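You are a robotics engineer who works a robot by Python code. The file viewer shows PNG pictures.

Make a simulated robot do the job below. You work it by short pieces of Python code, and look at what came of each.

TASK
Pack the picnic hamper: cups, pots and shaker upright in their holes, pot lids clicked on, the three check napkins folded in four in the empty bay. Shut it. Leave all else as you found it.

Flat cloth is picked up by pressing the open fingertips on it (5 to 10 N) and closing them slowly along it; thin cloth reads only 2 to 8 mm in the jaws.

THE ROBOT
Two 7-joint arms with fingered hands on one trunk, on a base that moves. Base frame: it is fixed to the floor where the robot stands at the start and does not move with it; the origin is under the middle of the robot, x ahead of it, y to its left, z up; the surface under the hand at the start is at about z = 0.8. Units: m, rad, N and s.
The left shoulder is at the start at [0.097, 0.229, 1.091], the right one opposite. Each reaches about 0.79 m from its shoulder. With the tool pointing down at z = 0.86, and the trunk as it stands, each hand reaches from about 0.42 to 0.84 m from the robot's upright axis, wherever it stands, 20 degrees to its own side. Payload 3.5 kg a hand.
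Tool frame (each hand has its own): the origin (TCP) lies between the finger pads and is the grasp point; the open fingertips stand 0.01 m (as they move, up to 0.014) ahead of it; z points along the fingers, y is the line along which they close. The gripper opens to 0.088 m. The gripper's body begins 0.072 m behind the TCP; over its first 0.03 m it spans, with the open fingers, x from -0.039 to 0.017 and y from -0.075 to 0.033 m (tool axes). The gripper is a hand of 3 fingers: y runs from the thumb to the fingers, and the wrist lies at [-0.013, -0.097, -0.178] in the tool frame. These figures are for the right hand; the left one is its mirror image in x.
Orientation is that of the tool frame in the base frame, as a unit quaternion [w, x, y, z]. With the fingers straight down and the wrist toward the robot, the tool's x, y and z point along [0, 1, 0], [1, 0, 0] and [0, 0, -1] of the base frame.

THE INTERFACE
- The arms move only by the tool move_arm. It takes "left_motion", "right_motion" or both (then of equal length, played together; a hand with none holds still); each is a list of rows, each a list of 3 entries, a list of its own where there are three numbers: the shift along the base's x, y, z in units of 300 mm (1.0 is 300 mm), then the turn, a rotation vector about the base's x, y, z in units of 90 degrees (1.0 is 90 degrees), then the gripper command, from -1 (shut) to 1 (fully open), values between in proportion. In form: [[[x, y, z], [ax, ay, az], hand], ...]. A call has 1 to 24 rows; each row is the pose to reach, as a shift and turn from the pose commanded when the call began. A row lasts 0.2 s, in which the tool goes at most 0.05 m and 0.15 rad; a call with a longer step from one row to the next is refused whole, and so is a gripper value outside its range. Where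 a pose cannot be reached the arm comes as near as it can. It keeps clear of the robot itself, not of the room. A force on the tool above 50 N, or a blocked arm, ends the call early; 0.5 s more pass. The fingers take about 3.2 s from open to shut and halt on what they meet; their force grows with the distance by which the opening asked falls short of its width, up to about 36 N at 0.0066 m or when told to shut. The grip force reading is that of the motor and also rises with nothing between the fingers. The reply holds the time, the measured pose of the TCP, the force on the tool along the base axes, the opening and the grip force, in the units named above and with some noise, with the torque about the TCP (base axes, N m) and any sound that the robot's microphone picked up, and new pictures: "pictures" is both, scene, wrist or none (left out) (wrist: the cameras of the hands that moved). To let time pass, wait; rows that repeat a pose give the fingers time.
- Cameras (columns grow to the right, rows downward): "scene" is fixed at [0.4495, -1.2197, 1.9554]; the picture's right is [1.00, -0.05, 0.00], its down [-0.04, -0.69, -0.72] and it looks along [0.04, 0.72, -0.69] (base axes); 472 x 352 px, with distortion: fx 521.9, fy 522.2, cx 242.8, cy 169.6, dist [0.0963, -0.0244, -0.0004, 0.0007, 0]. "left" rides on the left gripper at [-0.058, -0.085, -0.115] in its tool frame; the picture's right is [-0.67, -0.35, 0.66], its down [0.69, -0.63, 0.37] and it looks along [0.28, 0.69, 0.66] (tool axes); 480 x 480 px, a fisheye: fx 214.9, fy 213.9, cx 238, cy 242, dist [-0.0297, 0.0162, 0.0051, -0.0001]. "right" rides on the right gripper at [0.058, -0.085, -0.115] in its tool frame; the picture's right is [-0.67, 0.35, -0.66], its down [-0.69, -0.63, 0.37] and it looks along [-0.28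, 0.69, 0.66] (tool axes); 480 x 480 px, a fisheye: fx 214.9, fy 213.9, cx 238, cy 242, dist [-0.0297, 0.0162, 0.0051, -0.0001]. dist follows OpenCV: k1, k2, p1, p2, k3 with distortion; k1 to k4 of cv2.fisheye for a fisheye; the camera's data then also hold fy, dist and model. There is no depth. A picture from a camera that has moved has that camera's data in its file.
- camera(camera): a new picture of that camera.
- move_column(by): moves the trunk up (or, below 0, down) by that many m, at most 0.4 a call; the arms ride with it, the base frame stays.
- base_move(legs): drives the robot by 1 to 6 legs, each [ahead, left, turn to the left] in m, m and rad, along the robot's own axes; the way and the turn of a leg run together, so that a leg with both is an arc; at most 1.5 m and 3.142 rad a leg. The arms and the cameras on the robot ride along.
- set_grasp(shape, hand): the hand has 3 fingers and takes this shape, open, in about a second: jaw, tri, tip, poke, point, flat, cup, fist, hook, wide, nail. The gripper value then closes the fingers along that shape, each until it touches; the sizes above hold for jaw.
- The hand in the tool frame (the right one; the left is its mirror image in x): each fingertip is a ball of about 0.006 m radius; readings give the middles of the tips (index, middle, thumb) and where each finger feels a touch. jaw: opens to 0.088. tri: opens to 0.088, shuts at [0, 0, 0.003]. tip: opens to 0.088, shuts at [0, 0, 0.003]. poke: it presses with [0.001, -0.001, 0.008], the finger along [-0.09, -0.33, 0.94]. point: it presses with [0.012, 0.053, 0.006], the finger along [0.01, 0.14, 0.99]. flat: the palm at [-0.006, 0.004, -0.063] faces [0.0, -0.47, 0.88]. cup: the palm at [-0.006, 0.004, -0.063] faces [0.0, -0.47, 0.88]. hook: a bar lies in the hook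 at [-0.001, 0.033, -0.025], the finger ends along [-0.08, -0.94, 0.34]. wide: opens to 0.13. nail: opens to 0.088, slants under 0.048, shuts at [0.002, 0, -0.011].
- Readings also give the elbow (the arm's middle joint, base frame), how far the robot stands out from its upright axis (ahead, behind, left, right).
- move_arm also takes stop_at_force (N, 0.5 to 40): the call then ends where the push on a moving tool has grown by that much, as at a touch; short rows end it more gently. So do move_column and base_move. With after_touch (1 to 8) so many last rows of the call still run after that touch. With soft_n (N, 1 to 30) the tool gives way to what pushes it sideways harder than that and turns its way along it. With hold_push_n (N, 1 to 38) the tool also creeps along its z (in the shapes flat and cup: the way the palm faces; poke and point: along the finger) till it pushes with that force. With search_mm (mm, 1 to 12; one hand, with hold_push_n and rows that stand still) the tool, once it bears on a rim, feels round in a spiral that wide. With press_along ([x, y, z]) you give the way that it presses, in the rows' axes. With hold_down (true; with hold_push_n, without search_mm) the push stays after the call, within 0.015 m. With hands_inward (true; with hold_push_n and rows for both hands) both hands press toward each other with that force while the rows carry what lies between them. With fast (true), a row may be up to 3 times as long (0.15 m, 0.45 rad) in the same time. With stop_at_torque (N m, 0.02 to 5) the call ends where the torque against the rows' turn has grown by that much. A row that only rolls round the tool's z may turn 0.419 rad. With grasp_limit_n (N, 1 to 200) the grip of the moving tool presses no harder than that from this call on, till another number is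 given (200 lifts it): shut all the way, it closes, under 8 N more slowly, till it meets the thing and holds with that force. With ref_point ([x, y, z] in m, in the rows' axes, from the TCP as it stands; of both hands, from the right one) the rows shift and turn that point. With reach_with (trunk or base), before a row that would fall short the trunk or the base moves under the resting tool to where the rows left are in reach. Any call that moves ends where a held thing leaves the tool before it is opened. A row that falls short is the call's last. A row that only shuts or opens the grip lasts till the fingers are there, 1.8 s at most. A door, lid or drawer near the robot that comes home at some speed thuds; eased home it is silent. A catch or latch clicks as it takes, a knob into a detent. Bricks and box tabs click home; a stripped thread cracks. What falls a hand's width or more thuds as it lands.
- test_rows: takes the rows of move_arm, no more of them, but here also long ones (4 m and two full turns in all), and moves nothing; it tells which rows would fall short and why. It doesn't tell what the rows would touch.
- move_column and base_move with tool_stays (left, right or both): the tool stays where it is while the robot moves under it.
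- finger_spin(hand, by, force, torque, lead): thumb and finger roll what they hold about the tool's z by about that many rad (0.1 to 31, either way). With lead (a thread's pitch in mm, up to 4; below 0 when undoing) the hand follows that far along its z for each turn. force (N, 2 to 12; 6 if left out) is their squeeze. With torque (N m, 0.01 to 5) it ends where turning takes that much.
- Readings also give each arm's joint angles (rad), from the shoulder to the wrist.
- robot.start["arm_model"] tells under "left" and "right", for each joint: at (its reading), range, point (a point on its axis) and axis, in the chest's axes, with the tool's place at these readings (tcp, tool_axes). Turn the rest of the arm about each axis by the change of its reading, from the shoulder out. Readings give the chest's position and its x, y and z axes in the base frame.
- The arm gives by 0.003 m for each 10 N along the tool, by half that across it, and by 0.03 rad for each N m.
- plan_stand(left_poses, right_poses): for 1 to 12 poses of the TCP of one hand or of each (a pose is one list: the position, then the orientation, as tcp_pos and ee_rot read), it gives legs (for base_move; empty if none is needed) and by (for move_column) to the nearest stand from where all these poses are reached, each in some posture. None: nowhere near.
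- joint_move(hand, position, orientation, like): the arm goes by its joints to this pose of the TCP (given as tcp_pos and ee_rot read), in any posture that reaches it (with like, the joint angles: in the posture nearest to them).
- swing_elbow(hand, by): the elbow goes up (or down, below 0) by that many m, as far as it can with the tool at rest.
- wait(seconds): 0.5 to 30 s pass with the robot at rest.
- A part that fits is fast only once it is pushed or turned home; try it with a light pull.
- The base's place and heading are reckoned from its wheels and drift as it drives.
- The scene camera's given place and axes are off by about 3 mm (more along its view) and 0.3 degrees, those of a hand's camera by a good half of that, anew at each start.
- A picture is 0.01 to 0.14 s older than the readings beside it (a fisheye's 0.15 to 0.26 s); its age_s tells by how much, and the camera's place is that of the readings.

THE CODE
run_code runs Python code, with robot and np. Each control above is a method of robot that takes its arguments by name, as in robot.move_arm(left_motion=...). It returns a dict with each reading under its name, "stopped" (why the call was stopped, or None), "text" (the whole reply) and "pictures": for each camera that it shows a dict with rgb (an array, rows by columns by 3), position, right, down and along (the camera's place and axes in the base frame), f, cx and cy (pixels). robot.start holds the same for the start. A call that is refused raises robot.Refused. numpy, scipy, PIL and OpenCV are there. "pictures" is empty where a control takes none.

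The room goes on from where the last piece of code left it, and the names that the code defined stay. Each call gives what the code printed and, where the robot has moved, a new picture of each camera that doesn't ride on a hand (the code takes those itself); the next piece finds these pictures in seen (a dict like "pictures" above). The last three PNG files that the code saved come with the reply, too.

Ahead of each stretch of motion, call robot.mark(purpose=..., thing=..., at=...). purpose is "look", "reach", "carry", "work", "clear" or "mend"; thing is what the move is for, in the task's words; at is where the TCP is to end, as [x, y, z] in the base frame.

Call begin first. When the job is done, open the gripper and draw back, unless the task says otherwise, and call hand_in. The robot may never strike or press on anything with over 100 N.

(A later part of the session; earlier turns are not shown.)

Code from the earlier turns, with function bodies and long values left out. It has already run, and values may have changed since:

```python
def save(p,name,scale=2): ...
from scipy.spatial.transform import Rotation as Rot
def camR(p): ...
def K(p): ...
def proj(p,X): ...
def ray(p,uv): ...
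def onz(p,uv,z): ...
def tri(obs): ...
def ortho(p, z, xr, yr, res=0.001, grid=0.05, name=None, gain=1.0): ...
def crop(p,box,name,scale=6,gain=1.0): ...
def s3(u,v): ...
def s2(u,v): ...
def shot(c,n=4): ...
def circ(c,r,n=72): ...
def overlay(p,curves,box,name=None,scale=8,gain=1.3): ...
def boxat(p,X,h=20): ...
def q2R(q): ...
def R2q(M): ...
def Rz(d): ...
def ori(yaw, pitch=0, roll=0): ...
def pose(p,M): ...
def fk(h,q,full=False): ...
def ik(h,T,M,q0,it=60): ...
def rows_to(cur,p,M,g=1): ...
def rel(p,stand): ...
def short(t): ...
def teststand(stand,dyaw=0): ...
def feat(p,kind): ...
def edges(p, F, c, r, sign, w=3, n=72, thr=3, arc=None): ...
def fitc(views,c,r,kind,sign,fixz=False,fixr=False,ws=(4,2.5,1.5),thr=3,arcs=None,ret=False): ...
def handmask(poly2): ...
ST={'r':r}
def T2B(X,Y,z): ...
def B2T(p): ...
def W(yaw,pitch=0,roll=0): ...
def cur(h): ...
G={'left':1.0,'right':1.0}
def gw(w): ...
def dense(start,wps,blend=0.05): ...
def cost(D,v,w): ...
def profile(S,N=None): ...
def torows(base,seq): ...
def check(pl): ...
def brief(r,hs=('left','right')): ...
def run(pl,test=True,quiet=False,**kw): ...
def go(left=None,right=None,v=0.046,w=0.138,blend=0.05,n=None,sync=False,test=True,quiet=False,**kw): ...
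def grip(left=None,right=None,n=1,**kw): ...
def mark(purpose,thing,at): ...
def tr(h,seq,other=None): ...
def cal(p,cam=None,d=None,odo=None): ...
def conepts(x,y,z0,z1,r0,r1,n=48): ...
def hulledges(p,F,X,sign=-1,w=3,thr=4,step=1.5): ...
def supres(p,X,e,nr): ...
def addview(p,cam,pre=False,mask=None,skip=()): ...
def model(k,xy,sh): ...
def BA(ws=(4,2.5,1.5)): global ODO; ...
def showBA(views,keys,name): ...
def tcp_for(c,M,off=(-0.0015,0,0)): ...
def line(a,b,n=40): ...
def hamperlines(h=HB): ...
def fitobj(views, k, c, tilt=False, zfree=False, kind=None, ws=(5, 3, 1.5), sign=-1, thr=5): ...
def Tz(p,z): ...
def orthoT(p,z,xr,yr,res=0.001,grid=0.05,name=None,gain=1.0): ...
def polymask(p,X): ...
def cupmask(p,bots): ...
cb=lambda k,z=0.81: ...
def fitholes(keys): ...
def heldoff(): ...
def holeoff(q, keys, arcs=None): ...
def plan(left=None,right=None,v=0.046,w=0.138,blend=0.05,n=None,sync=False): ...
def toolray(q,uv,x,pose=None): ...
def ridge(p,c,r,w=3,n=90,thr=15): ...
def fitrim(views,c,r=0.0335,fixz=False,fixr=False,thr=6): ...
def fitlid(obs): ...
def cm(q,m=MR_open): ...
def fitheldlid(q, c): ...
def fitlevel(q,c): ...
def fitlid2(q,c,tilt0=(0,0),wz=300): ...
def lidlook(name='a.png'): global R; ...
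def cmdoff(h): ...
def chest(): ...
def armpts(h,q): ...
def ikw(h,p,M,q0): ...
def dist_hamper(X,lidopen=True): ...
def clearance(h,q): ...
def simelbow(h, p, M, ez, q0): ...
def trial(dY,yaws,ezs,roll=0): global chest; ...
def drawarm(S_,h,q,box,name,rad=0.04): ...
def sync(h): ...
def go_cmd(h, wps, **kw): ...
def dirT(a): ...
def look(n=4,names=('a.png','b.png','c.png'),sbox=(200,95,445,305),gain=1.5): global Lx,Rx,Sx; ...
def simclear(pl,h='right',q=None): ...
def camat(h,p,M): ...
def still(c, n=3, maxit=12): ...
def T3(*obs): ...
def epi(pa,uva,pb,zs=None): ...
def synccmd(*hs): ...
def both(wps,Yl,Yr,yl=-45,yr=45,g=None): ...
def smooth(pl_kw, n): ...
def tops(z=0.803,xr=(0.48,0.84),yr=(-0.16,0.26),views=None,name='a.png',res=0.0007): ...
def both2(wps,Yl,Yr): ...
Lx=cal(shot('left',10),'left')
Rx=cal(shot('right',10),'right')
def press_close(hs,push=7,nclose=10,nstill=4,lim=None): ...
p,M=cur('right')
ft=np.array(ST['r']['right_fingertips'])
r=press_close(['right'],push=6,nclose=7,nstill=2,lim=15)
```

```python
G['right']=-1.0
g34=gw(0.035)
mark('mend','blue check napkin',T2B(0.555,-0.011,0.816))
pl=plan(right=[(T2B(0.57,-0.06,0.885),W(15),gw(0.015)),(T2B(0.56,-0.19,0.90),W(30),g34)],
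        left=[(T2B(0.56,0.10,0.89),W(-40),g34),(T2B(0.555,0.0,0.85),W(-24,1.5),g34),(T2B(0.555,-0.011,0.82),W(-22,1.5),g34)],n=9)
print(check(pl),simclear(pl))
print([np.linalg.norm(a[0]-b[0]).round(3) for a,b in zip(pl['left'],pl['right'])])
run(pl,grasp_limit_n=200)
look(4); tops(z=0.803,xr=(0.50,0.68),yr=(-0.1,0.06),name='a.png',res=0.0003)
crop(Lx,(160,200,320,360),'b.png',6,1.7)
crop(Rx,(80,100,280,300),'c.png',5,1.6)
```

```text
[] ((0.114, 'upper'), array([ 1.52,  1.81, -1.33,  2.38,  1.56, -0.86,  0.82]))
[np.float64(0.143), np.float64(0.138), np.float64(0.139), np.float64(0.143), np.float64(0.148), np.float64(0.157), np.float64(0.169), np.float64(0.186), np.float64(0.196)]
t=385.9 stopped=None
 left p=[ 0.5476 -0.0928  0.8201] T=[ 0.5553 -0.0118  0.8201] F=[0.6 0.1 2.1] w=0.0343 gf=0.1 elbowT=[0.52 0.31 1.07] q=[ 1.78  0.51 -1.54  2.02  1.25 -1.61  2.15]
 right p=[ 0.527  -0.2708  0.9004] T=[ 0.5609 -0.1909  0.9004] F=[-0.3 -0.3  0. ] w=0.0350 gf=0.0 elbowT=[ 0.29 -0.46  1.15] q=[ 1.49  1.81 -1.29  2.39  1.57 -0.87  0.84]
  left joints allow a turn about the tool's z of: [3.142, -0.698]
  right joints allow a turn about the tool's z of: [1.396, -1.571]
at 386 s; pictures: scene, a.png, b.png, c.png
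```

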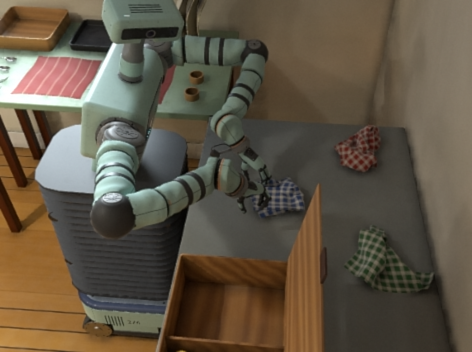

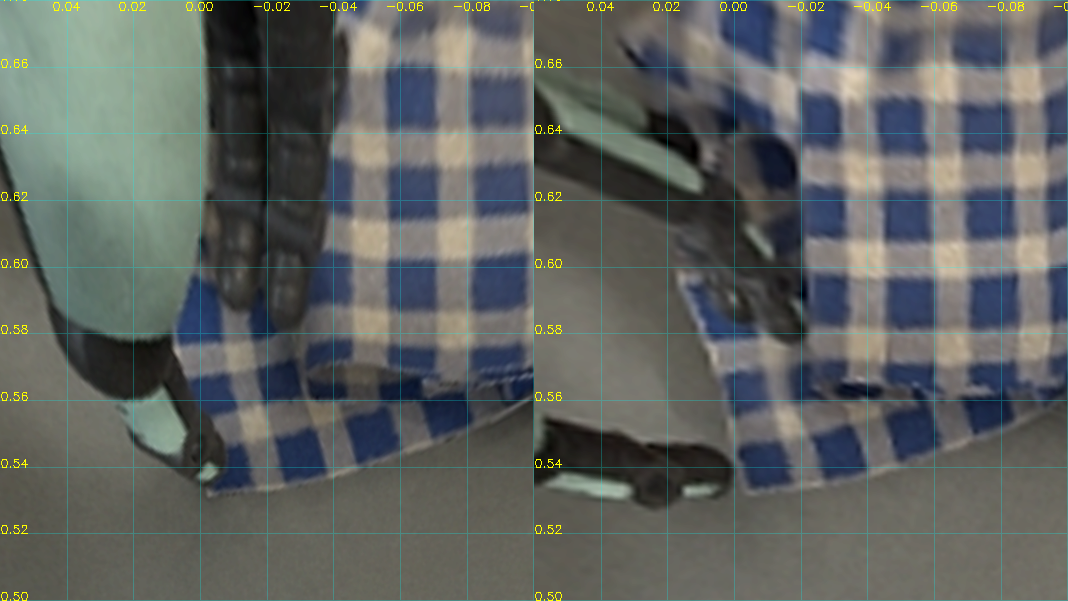

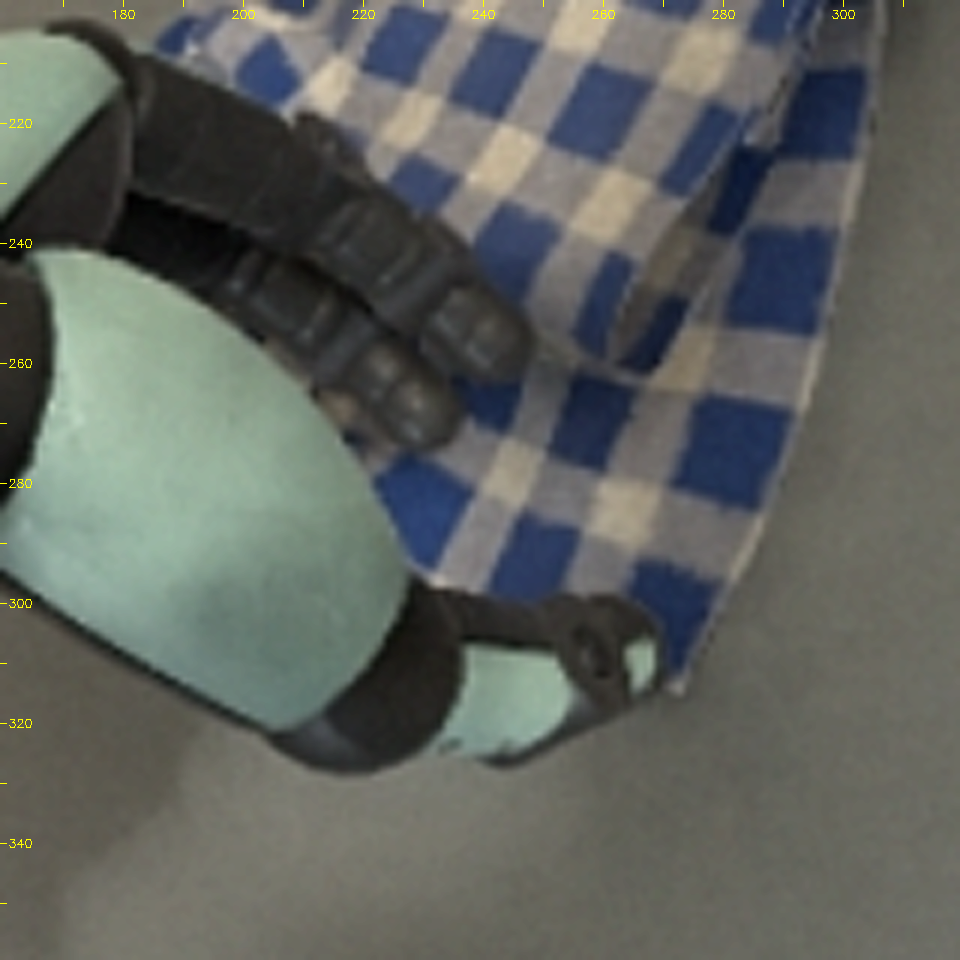

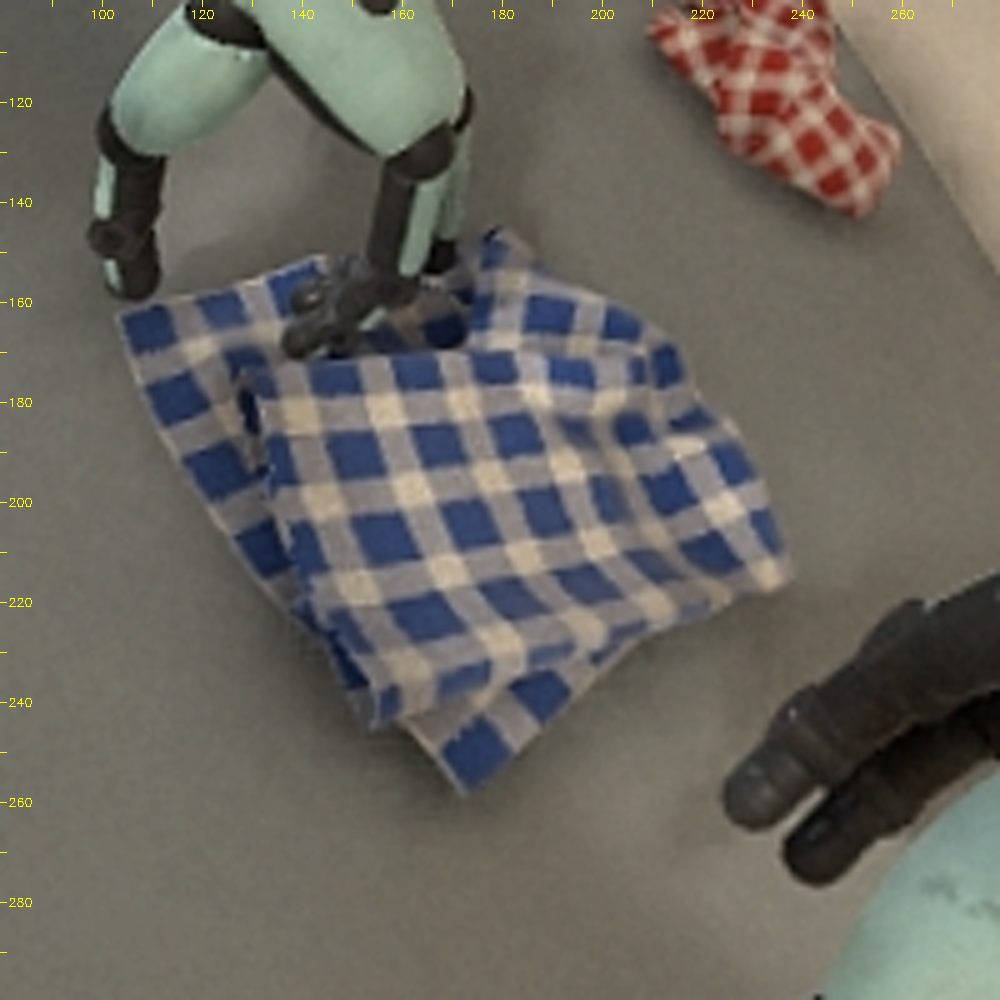

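```python
go(left=[(T2B(0.5605,-0.0125,0.814),W(-14,2))],n=2,test=False)
r=press_close(['left'],push=7,nclose=10,nstill=4,lim=200)
look(3)
crop(Lx,(160,200,320,360),'a.png',6,1.7)
if not r['stopped']:
    synccmd('left')
    run(smooth(dict(left=[(T2B(0.56,-0.005,0.865),W(-22,0))]),6))
look(4,names=(None,None,None))
crop(Lx,(160,160,360,360),'b.png',5,1.7)
crop(Rx,(80,80,280,280),'c.png',5,1.6)
```

```text
t=387.0 stopped=None
 left p=[ 0.5523 -0.0946  0.8133] T=[ 0.5602 -0.0129  0.8133] F=[-0.9  0.7  1.9] w=0.0343 gf=0.1 elbowT=[0.52 0.3  1.07] q=[ 1.79  0.46 -1.56  1.98  1.29 -1.7   2.33]
  left joints allow a turn about the tool's z of: [3.316, -0.524]
t=392.6 stopped=None
 left p=[ 0.553  -0.0946  0.809 ] T=[ 0.5609 -0.0128  0.809 ] F=[1.  1.7 6.8] w=0.0056 gf=35.9 elbowT=[0.52 0.3  1.06] q=[ 1.78  0.45 -1.57  1.97  1.27 -1.7   2.32]
  left_mean force: [1.3, 1.65, 5.98]
  right_mean force: [-0.2, -0.22, 0.01]
  left joints allow a turn about the tool's z of: [1.047, -0.524]
left [[-0.0047, 0.0057, 0.0029], [0.0075, 0.0073, 0.0022], [-0.0004, -0.0016, 0.0001]]
t=394.4 stopped=None
 left p=[ 0.5532 -0.0871  0.8646] T=[ 0.56   -0.0054  0.8646] F=[-1.9 -2.  -3.6] w=0.0000 gf=35.8 elbowT=[0.52 0.32 1.1 ] q=[ 1.86  0.57 -1.46  2.04  1.41 -1.62  2.08]
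  left joints allow a turn about the tool's z of: [2.618, -0.873]
at 398 s; pictures: scene, a.png, b.png, c.png
```

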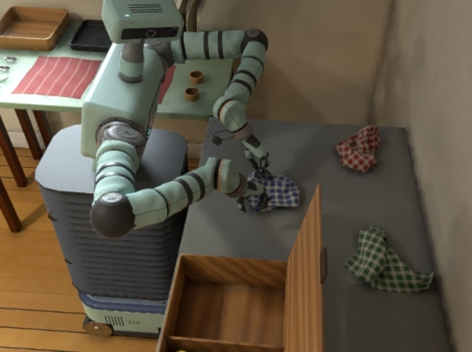

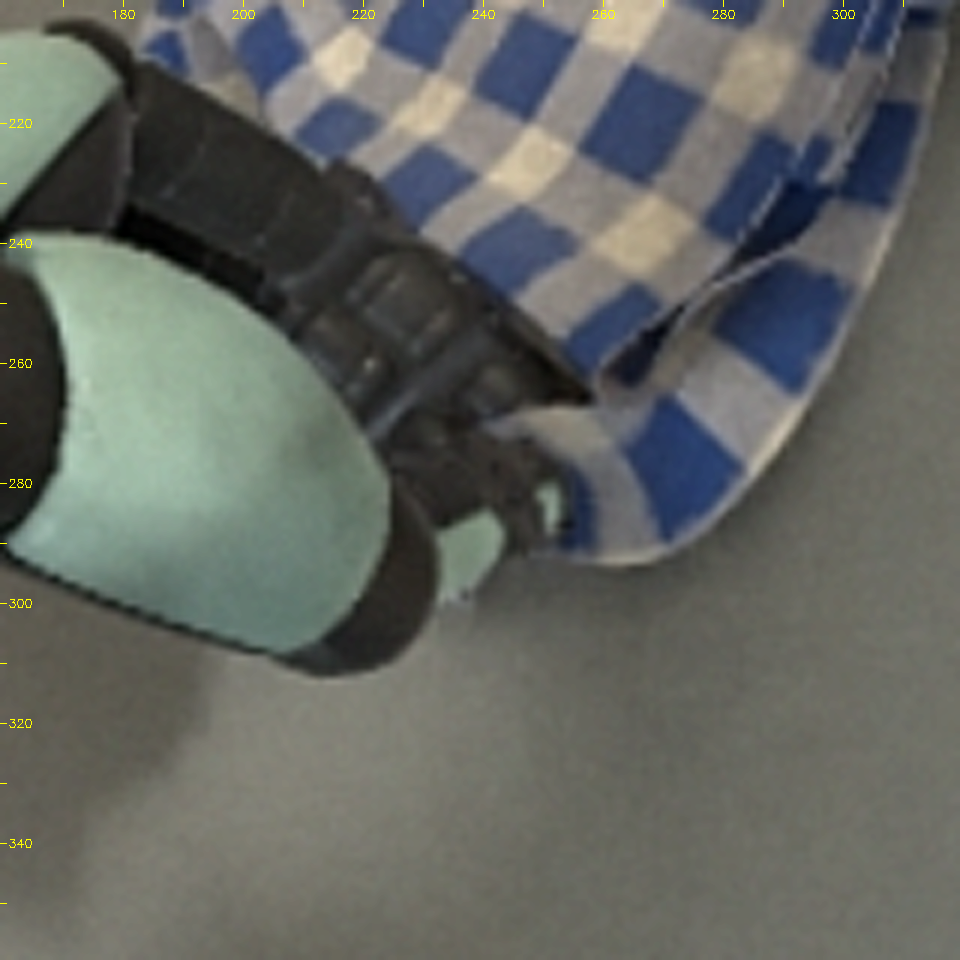

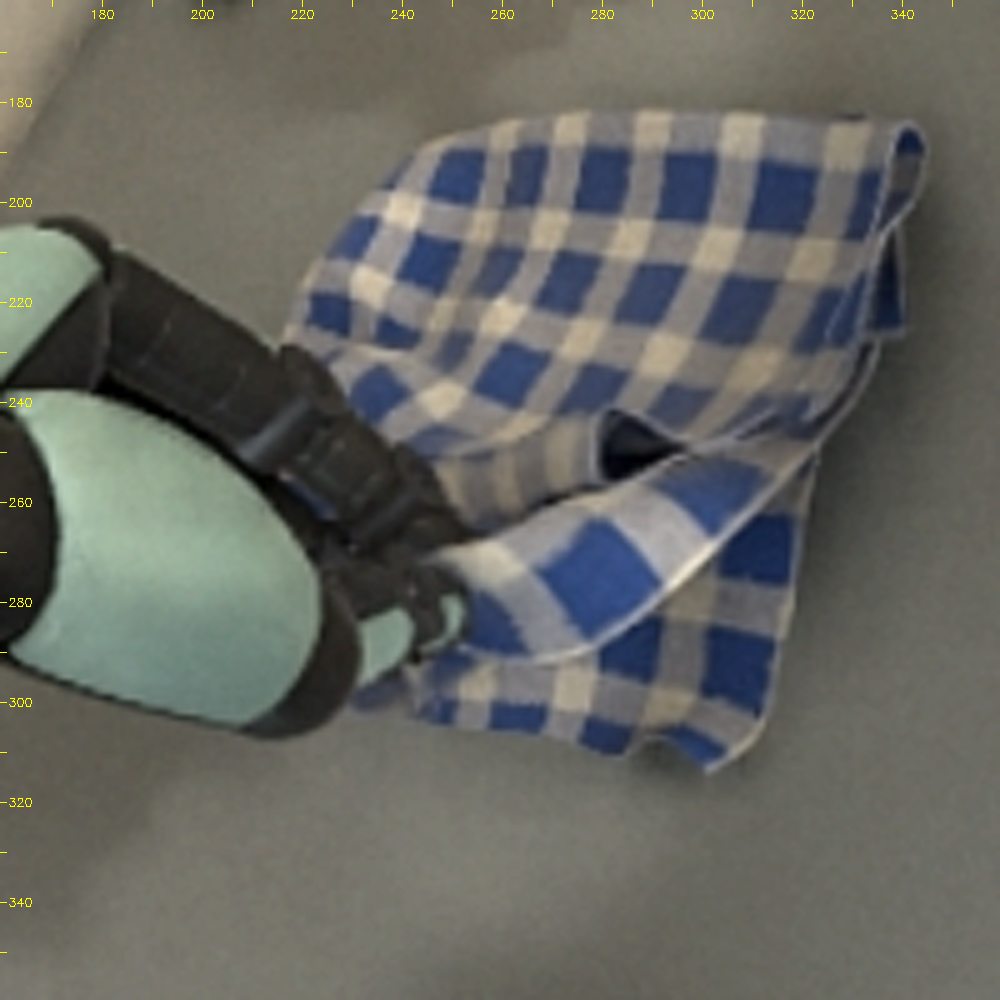

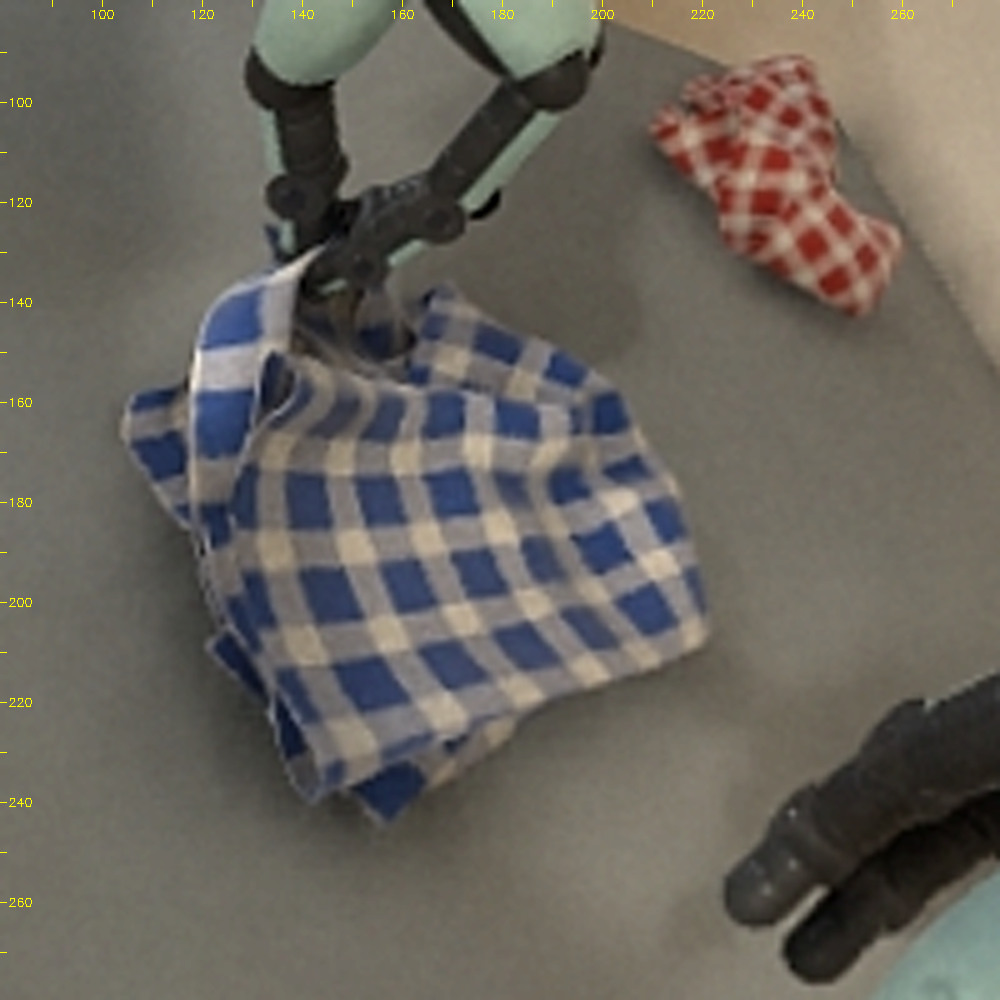

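```python
mark('mend','blue check napkin',T2B(0.665,-0.04,0.915))
pl=smooth(dict(left=[(T2B(0.60,-0.025,0.915),W(-45)),(T2B(0.665,-0.04,0.915),W(-75))],right=[(T2B(0.505,-0.185,0.895),W(60),g34)]),11)
print(check(pl),simclear(pl))
run(pl)
look(4,names=(None,None,None)); tops(z=0.803,xr=(0.48,0.72),yr=(-0.2,0.06),name='a.png',res=0.0004)
crop(Lx,(160,140,440,400),'b.png',4,1.7)
crop(Rx,(100,60,320,280),'c.png',5,1.6)
```

```text
[] ((0.118, 'wrist'), array([ 1.46,  1.91, -1.33,  2.4 ,  2.1 , -0.75, -0.15]))
Traceback (most recent call last):
  File "code121", line 4, in <module>
    run(pl)
    ~~~^^^^
  File "code11", line 67, in run
    r=robot.move_arm(**{h+'_motion':torows(base[h],pl[h][a:b]) for h in pl},**kw); ST['r']=r
Refused: row 6 steps farther than a row can; nothing moved
at 398 s; pictures: scene
```

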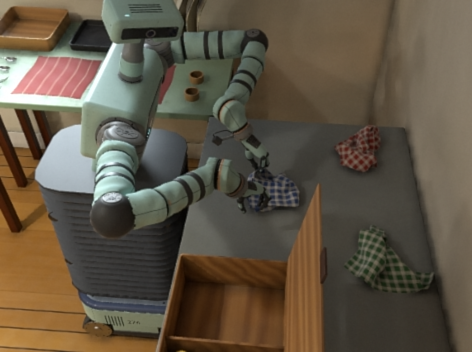

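```python
_smooth0=smooth
def smooth(pl_kw,n):
    while True:
        pl=_smooth0(pl_kw,n); ok=True
        for h in pl:
            seq=[cur(h)]+pl[h]
            dp=max(np.linalg.norm(a[0]-b[0]) for a,b in zip(seq,seq[1:])); da=max(Rot.from_matrix(a[1]@b[1].T).magnitude() for a,b in zip(seq,seq[1:]))
            if dp>0.0495 or da>0.148: ok=False
        if ok: return pl
        n+=1
pl=smooth(dict(left=[(T2B(0.60,-0.025,0.915),W(-45)),(T2B(0.665,-0.04,0.915),W(-75))],right=[(T2B(0.505,-0.185,0.895),W(60),g34)]),11)
print(len(pl['left']),check(pl),simclear(pl))
run(pl)
look(4,names=(None,None,None)); tops(z=0.803,xr=(0.48,0.72),yr=(-0.2,0.06),name='a.png',res=0.0004)
crop(Lx,(160,140,440,400),'b.png',4,1.7)
crop(Rx,(100,60,320,280),'c.png',5,1.6)
```

```text
12 [] ((0.118, 'wrist'), array([ 1.46,  1.91, -1.33,  2.4 ,  2.1 , -0.75, -0.15]))
t=401.5 stopped=None
 left p=[ 0.6524 -0.1359  0.9151] T=[ 0.6653 -0.0391  0.9151] F=[-0.2 -0.5  0.7] w=0.0000 gf=36.0 elbowT=[0.52 0.32 1.06] q=[ 1.72  0.51 -1.13  1.38  1.9  -1.23  0.23]
 right p=[ 0.4727 -0.2557  0.8954] T=[ 0.505  -0.1839  0.8954] F=[-0.9 -0.7  0.4] w=0.0350 gf=0.0 elbowT=[ 0.26 -0.46  1.16] q=[ 1.45  1.92 -1.3   2.42  2.09 -0.76 -0.11]
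  left joints allow a turn about the tool's z of: [1.047, -1.92]
  right joints allow a turn about the tool's z of: [0.175, -1.222]
at 402 s; pictures: scene, a.png, b.png, c.png
```

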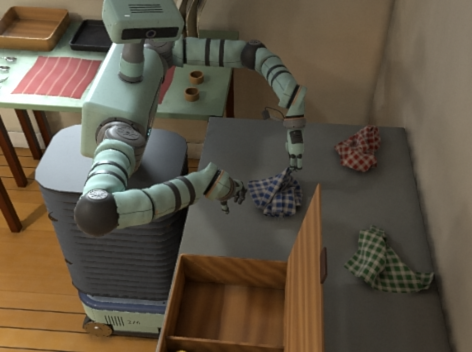

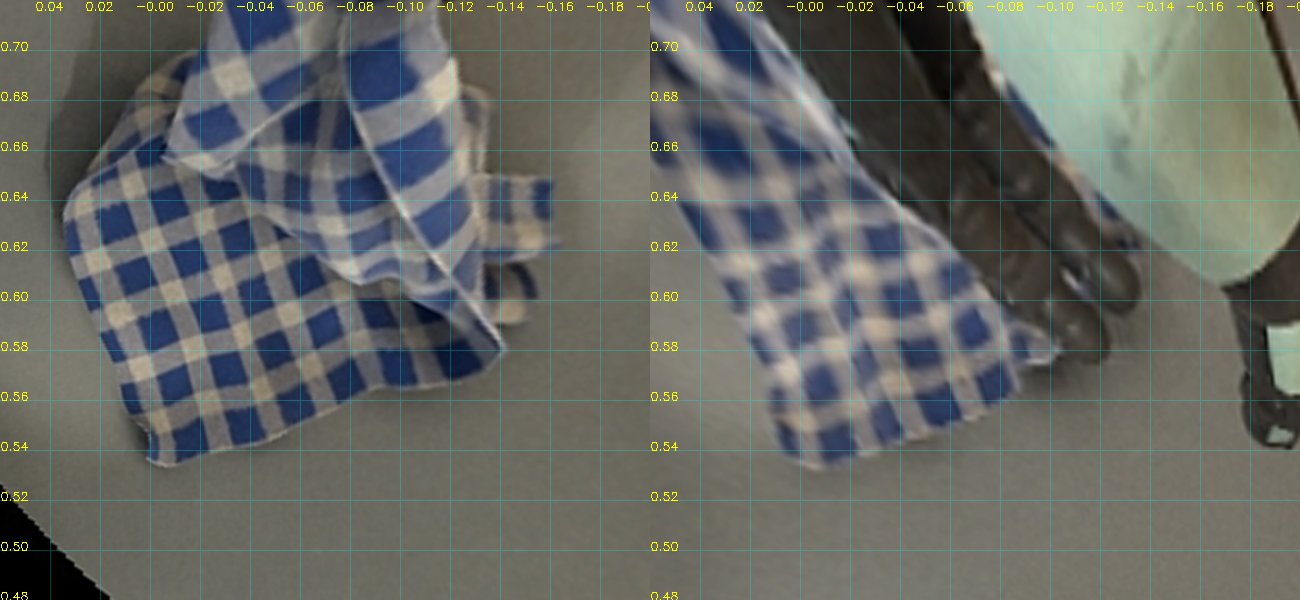

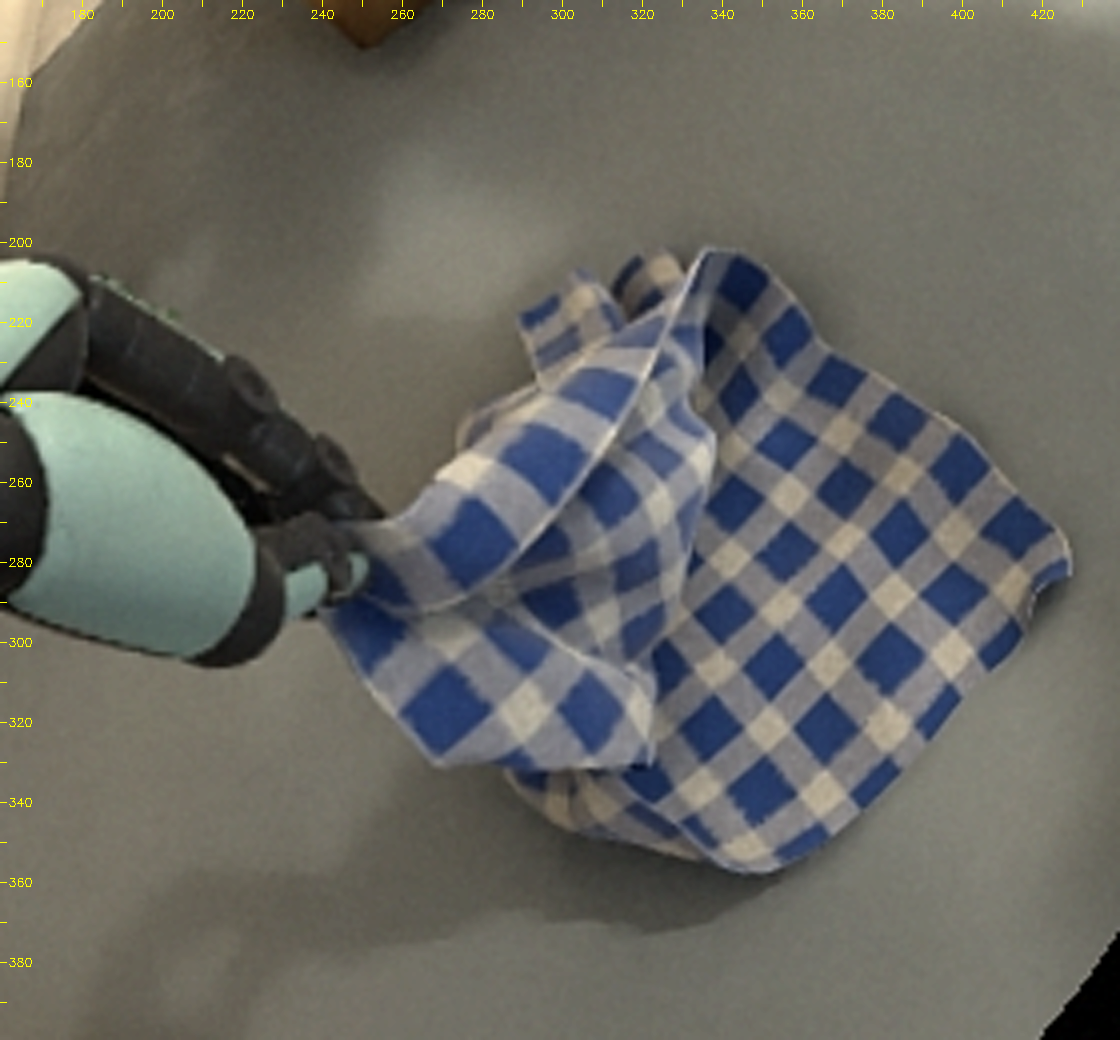

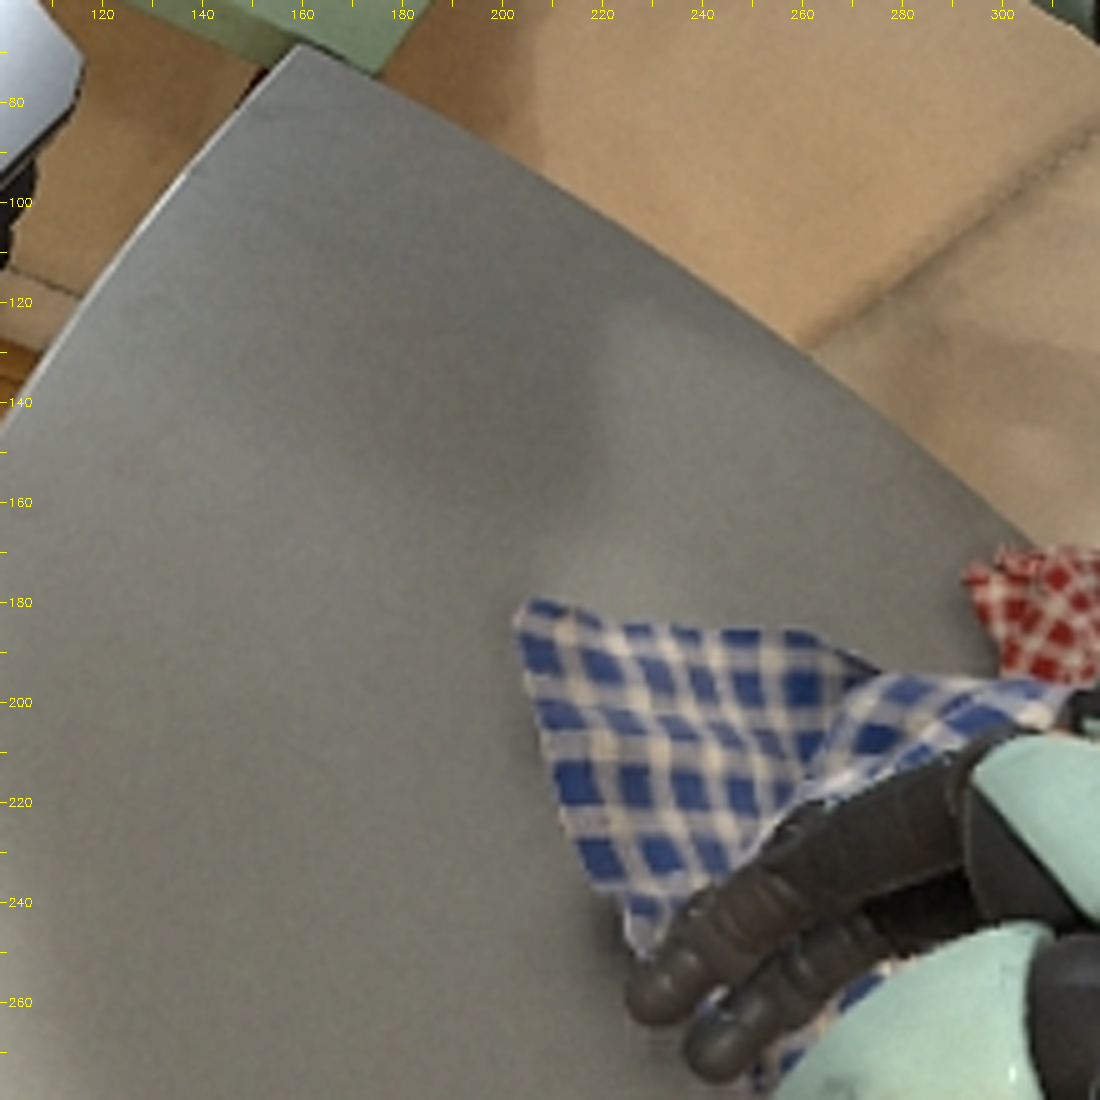

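```python
mark('mend','blue check napkin',T2B(0.556,-0.026,0.816))
pl=plan(left=[(T2B(0.70,-0.01,0.915),W(-75))],right=[(T2B(0.515,-0.08,0.875),W(92,1),g34),(T2B(0.553,-0.028,0.84),W(108,1.5),g34),(T2B(0.556,-0.026,0.819),W(108,1.5),g34)])
print(len(pl['left']),check(pl),simclear(pl))
run(pl)
look(4,names=(None,None,None)); tops(z=0.803,xr=(0.50,0.68),yr=(-0.12,0.06),name='a.png',res=0.0003)
crop(Lx,(160,140,440,400),'b.png',4,1.7)
crop(Rx,(130,180,330,380),'c.png',5,1.6)
```

```text
9 [] ((0.077, 'fore'), array([ 1.46,  1.09, -1.31,  1.9 ,  2.31, -1.1 , -0.67]))
t=403.9 stopped=None
 left p=[ 0.6909 -0.1118  0.915 ] T=[ 0.6998 -0.0097  0.915 ] F=[1.1 0.  1.4] w=0.0000 gf=36.5 elbowT=[0.52 0.32 1.06] q=[ 1.7   0.52 -1.09  1.26  1.98 -1.28  0.09]
 right p=[ 0.5464 -0.107   0.8183] T=[ 0.5562 -0.026   0.8183] F=[-0.5  0.3  0.1] w=0.0350 gf=0.1 elbowT=[ 0.46 -0.36  1.05] q=[ 1.48  1.1  -1.33  1.92  2.31 -1.07 -0.68]
  left joints allow a turn about the tool's z of: [0.698, -2.269]
  right joints allow a turn about the tool's z of: [2.269, -0.698]
at 404 s; pictures: scene, a.png, b.png, c.png
```

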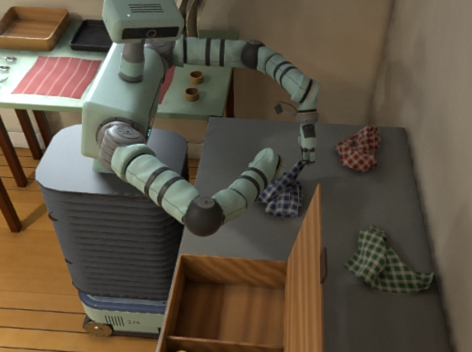

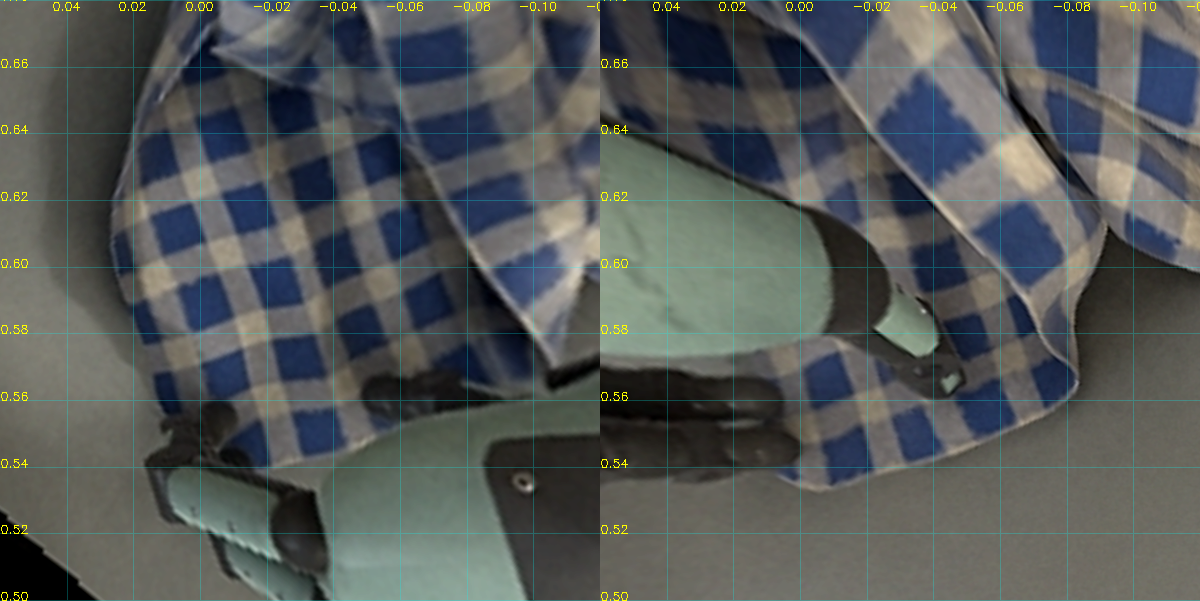

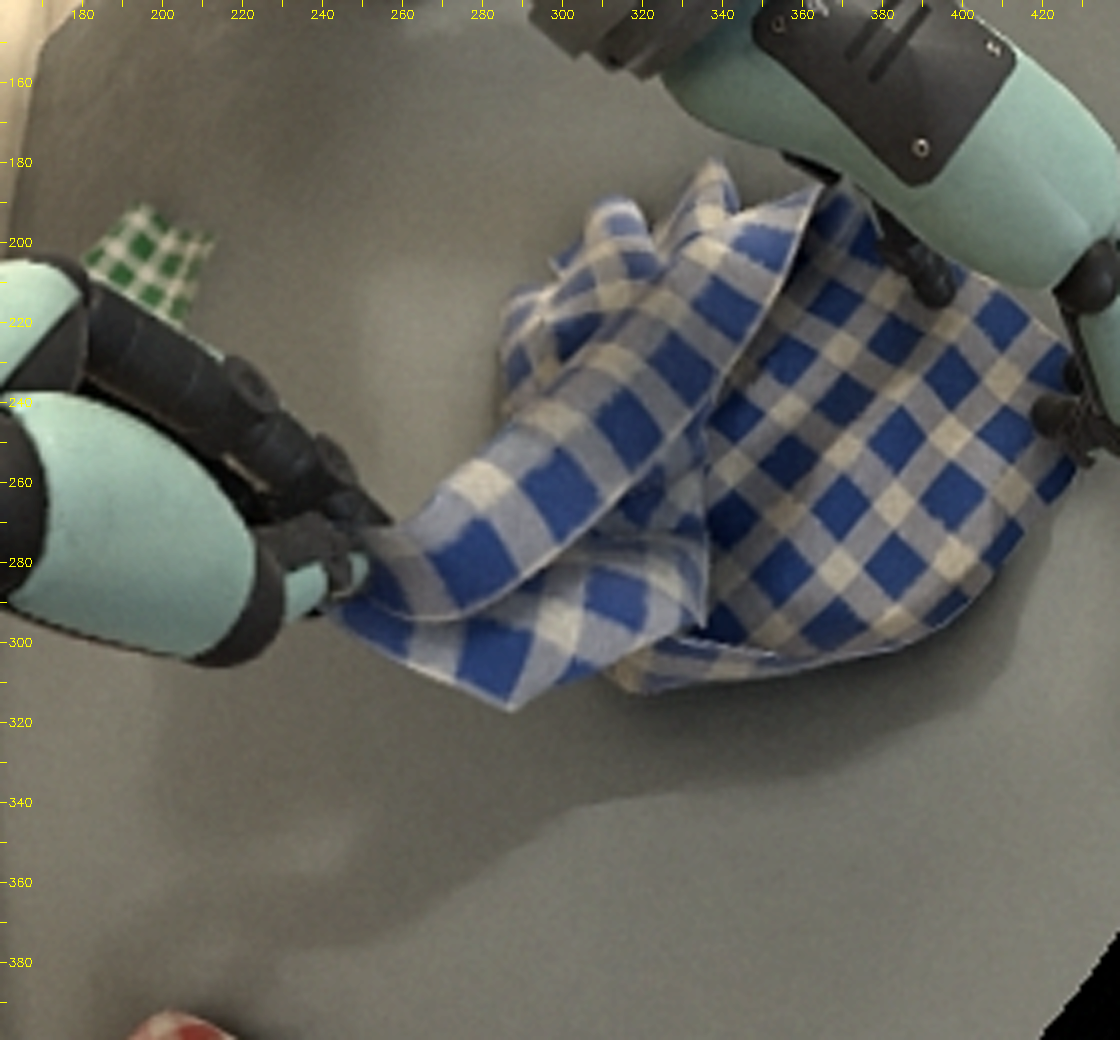

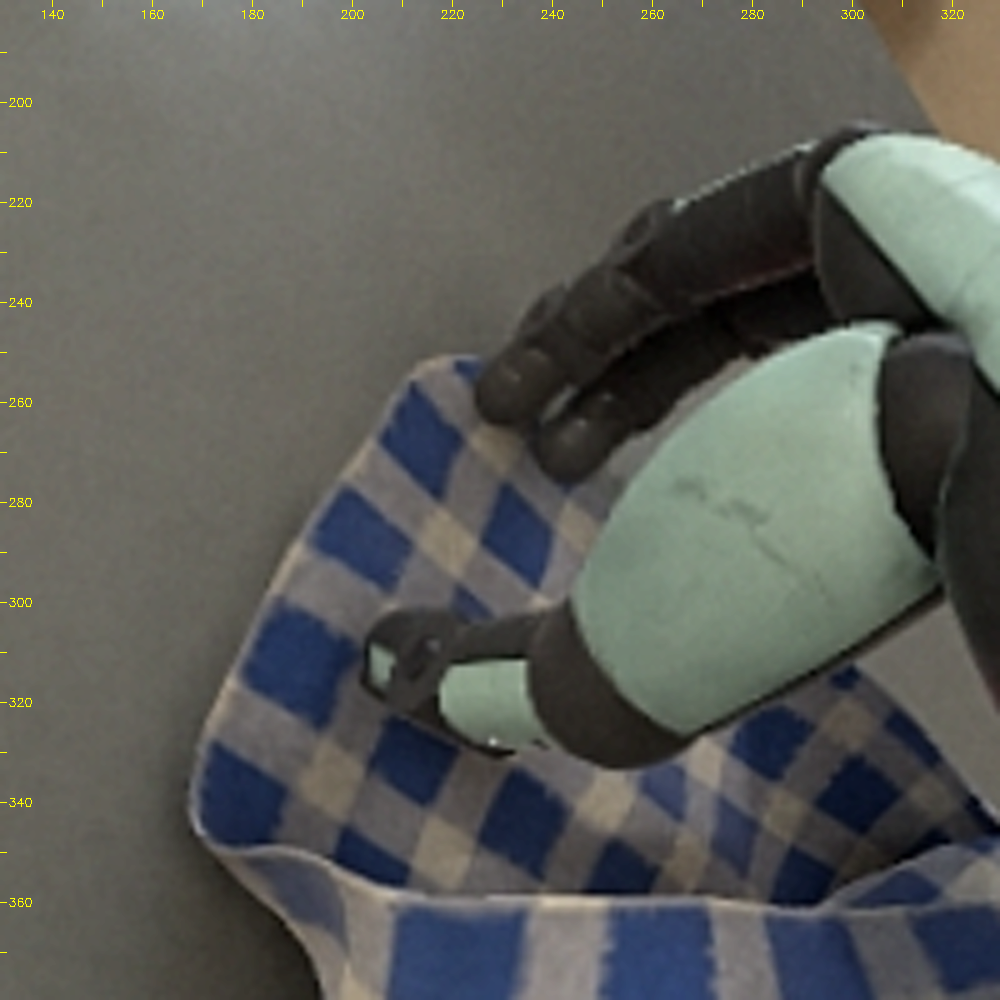

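```python
go(right=[(T2B(0.5565,-0.025,0.8135),W(108,2))],n=1,test=False)
r=press_close(['right'],push=7,nclose=10,nstill=4,lim=200)
if not r['stopped']:
    synccmd('right')
    run(smooth(dict(right=[(T2B(0.535,-0.035,0.86),W(105,0))]),6))
look(4,names=(None,None,None))
crop(Lx,(160,100,480,400),'b.png',3,1.7)
crop(Rx,(130,180,330,380),'c.png',5,1.6)
```

```text
t=404.5 stopped=None
 right p=[ 0.5463 -0.1059  0.8134] T=[ 0.5559 -0.025   0.8134] F=[-1.1  0.5  1.3] w=0.0350 gf=0.0 elbowT=[ 0.46 -0.36  1.05] q=[ 1.47  1.09 -1.34  1.91  2.31 -1.07 -0.69]
  right joints allow a turn about the tool's z of: [2.269, -0.698]
t=410.0 stopped=None
 right p=[ 0.5465 -0.1052  0.8089] T=[ 0.556  -0.0242  0.8089] F=[-1.7 -0.3  8. ] w=0.0028 gf=36.4 elbowT=[ 0.46 -0.36  1.05] q=[ 1.45  1.08 -1.33  1.9   2.3  -1.06 -0.7 ]
  left_mean force: [0.71, -0.05, 1.33]
  right_mean force: [-1.21, 0.45, 5.95]
  right joints allow a turn about the tool's z of: [2.269, -0.698]
right [[0.0045, 0.007, 0.0022], [-0.0105, 0.0043, 0.0021], [0.0011, 0.0001, -0.0002]]
t=411.7 stopped=None
 right p=[ 0.5249 -0.1123  0.8602] T=[ 0.5357 -0.0344  0.8602] F=[-0.8  0.1 -0.9] w=0.0010 gf=36.3 elbowT=[ 0.44 -0.38  1.08] q=[ 1.55  1.2  -1.31  2.06  2.3  -1.08 -0.51]
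  right joints allow a turn about the tool's z of: [2.094, -1.222]
at 412 s; pictures: scene, b.png, c.png
```

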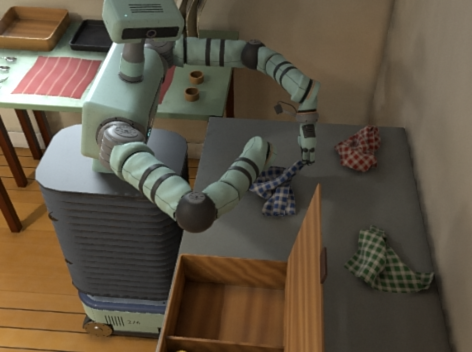

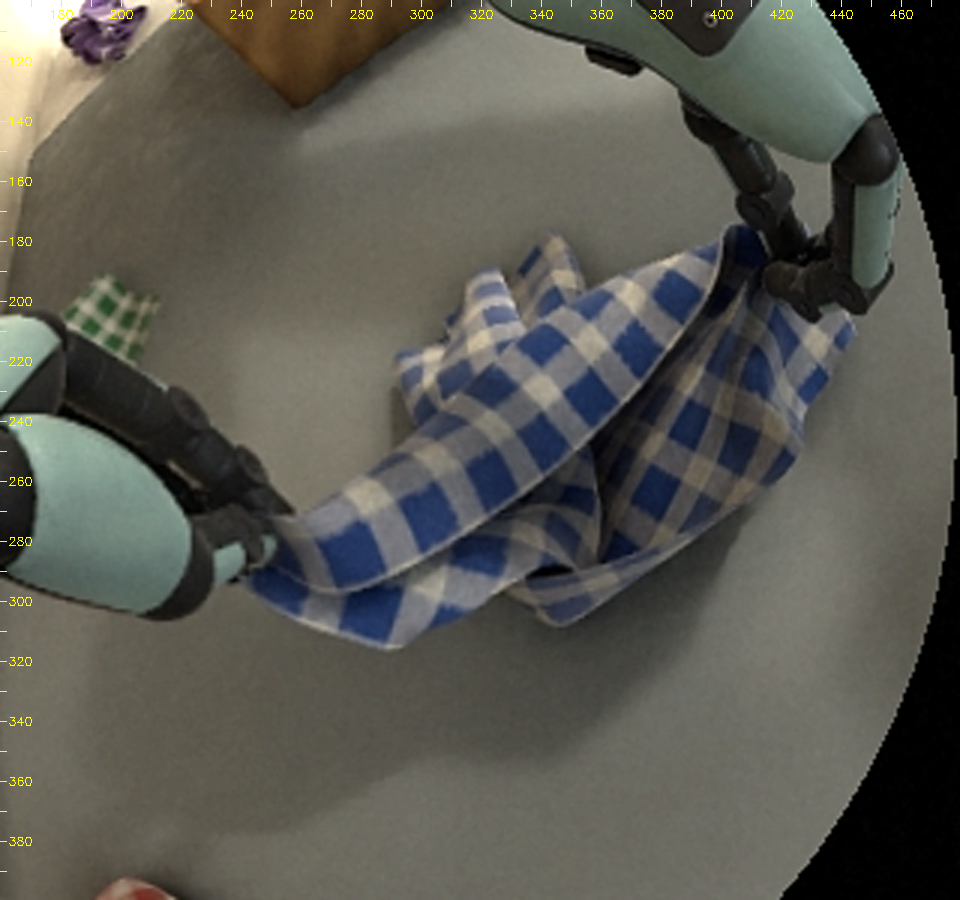

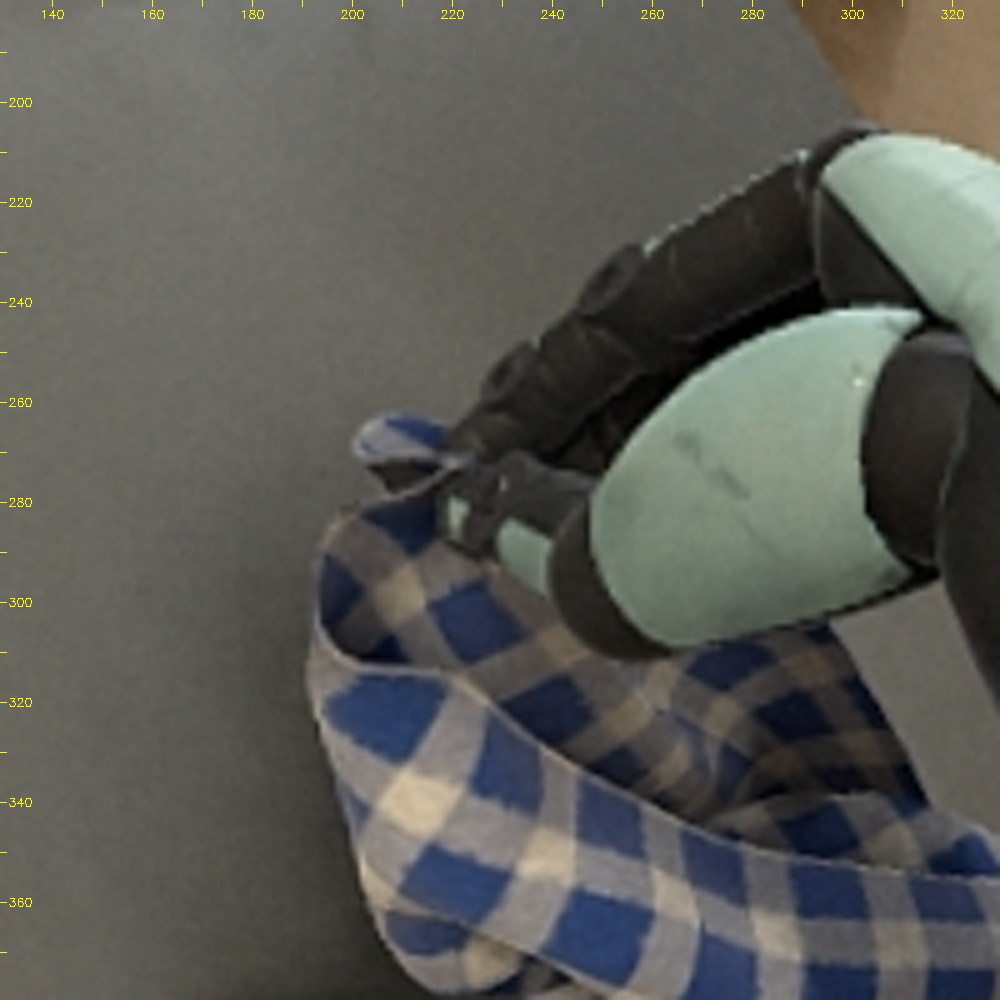

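```python
Yl,Yr=0.165,-0.073
mark('mend','blue check napkin',T2B(0.545,Yl,1.115))
wl=[(T2B(0.66,0.07,0.98),W(-55)),(T2B(0.58,0.15,1.07),W(-20)),(T2B(0.545,Yl,1.115),W(0))]
wr=[(T2B(0.525,-0.05,0.95),W(95)),(T2B(0.535,-0.065,1.06),W(80)),(T2B(0.545,Yr,1.115),W(70))]
pl=smooth(dict(left=wl,right=wr),16)
print(len(pl['left']),check(pl),simclear(pl)); print([np.linalg.norm(a[0]-b[0]).round(3) for a,b in zip(pl['left'],pl['right'])])
run(pl)
print(still('left'))
look(4,sbox=(190,60,330,240))
```

```text
17 [] ((0.109, 'fore'), array([ 2.13,  1.47, -1.23,  1.99,  2.63, -1.4 ,  0.26]))
[np.float64(0.174), np.float64(0.174), np.float64(0.172), np.float64(0.172), np.float64(0.173), np.float64(0.178), np.float64(0.183), np.float64(0.189), np.float64(0.197), np.float64(0.208), np.float64(0.218), np.float64(0.226), np.float64(0.231), np.float64(0.234), np.float64(0.237), np.float64(0.238), np.float64(0.238)]
t=415.6 stopped=None
 left p=[0.5624 0.0832 1.1163] T=[0.5442 0.1645 1.1163] F=[ 0.5 -9.4  1.3] w=0.0000 gf=35.4 elbowT=[0.39 0.46 1.27] q=[ 2.46  1.23 -1.39  2.15  2.28 -1.85  2.05]
 right p=[ 0.5279 -0.1492  1.1153] T=[ 0.544  -0.0705  1.1153] F=[ 0.   9.  -0.5] w=0.0000 gf=36.5 elbowT=[ 0.37 -0.4   1.21] q=[ 2.16  1.46 -1.25  1.99  2.65 -1.42  0.26]
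  left joints allow a turn about the tool's z of: [1.745, -1.047]
  right joints allow a turn about the tool's z of: [2.443, -0.349]
4.282596769471564
at 418 s; pictures: scene, a.png, b.png, c.png
```

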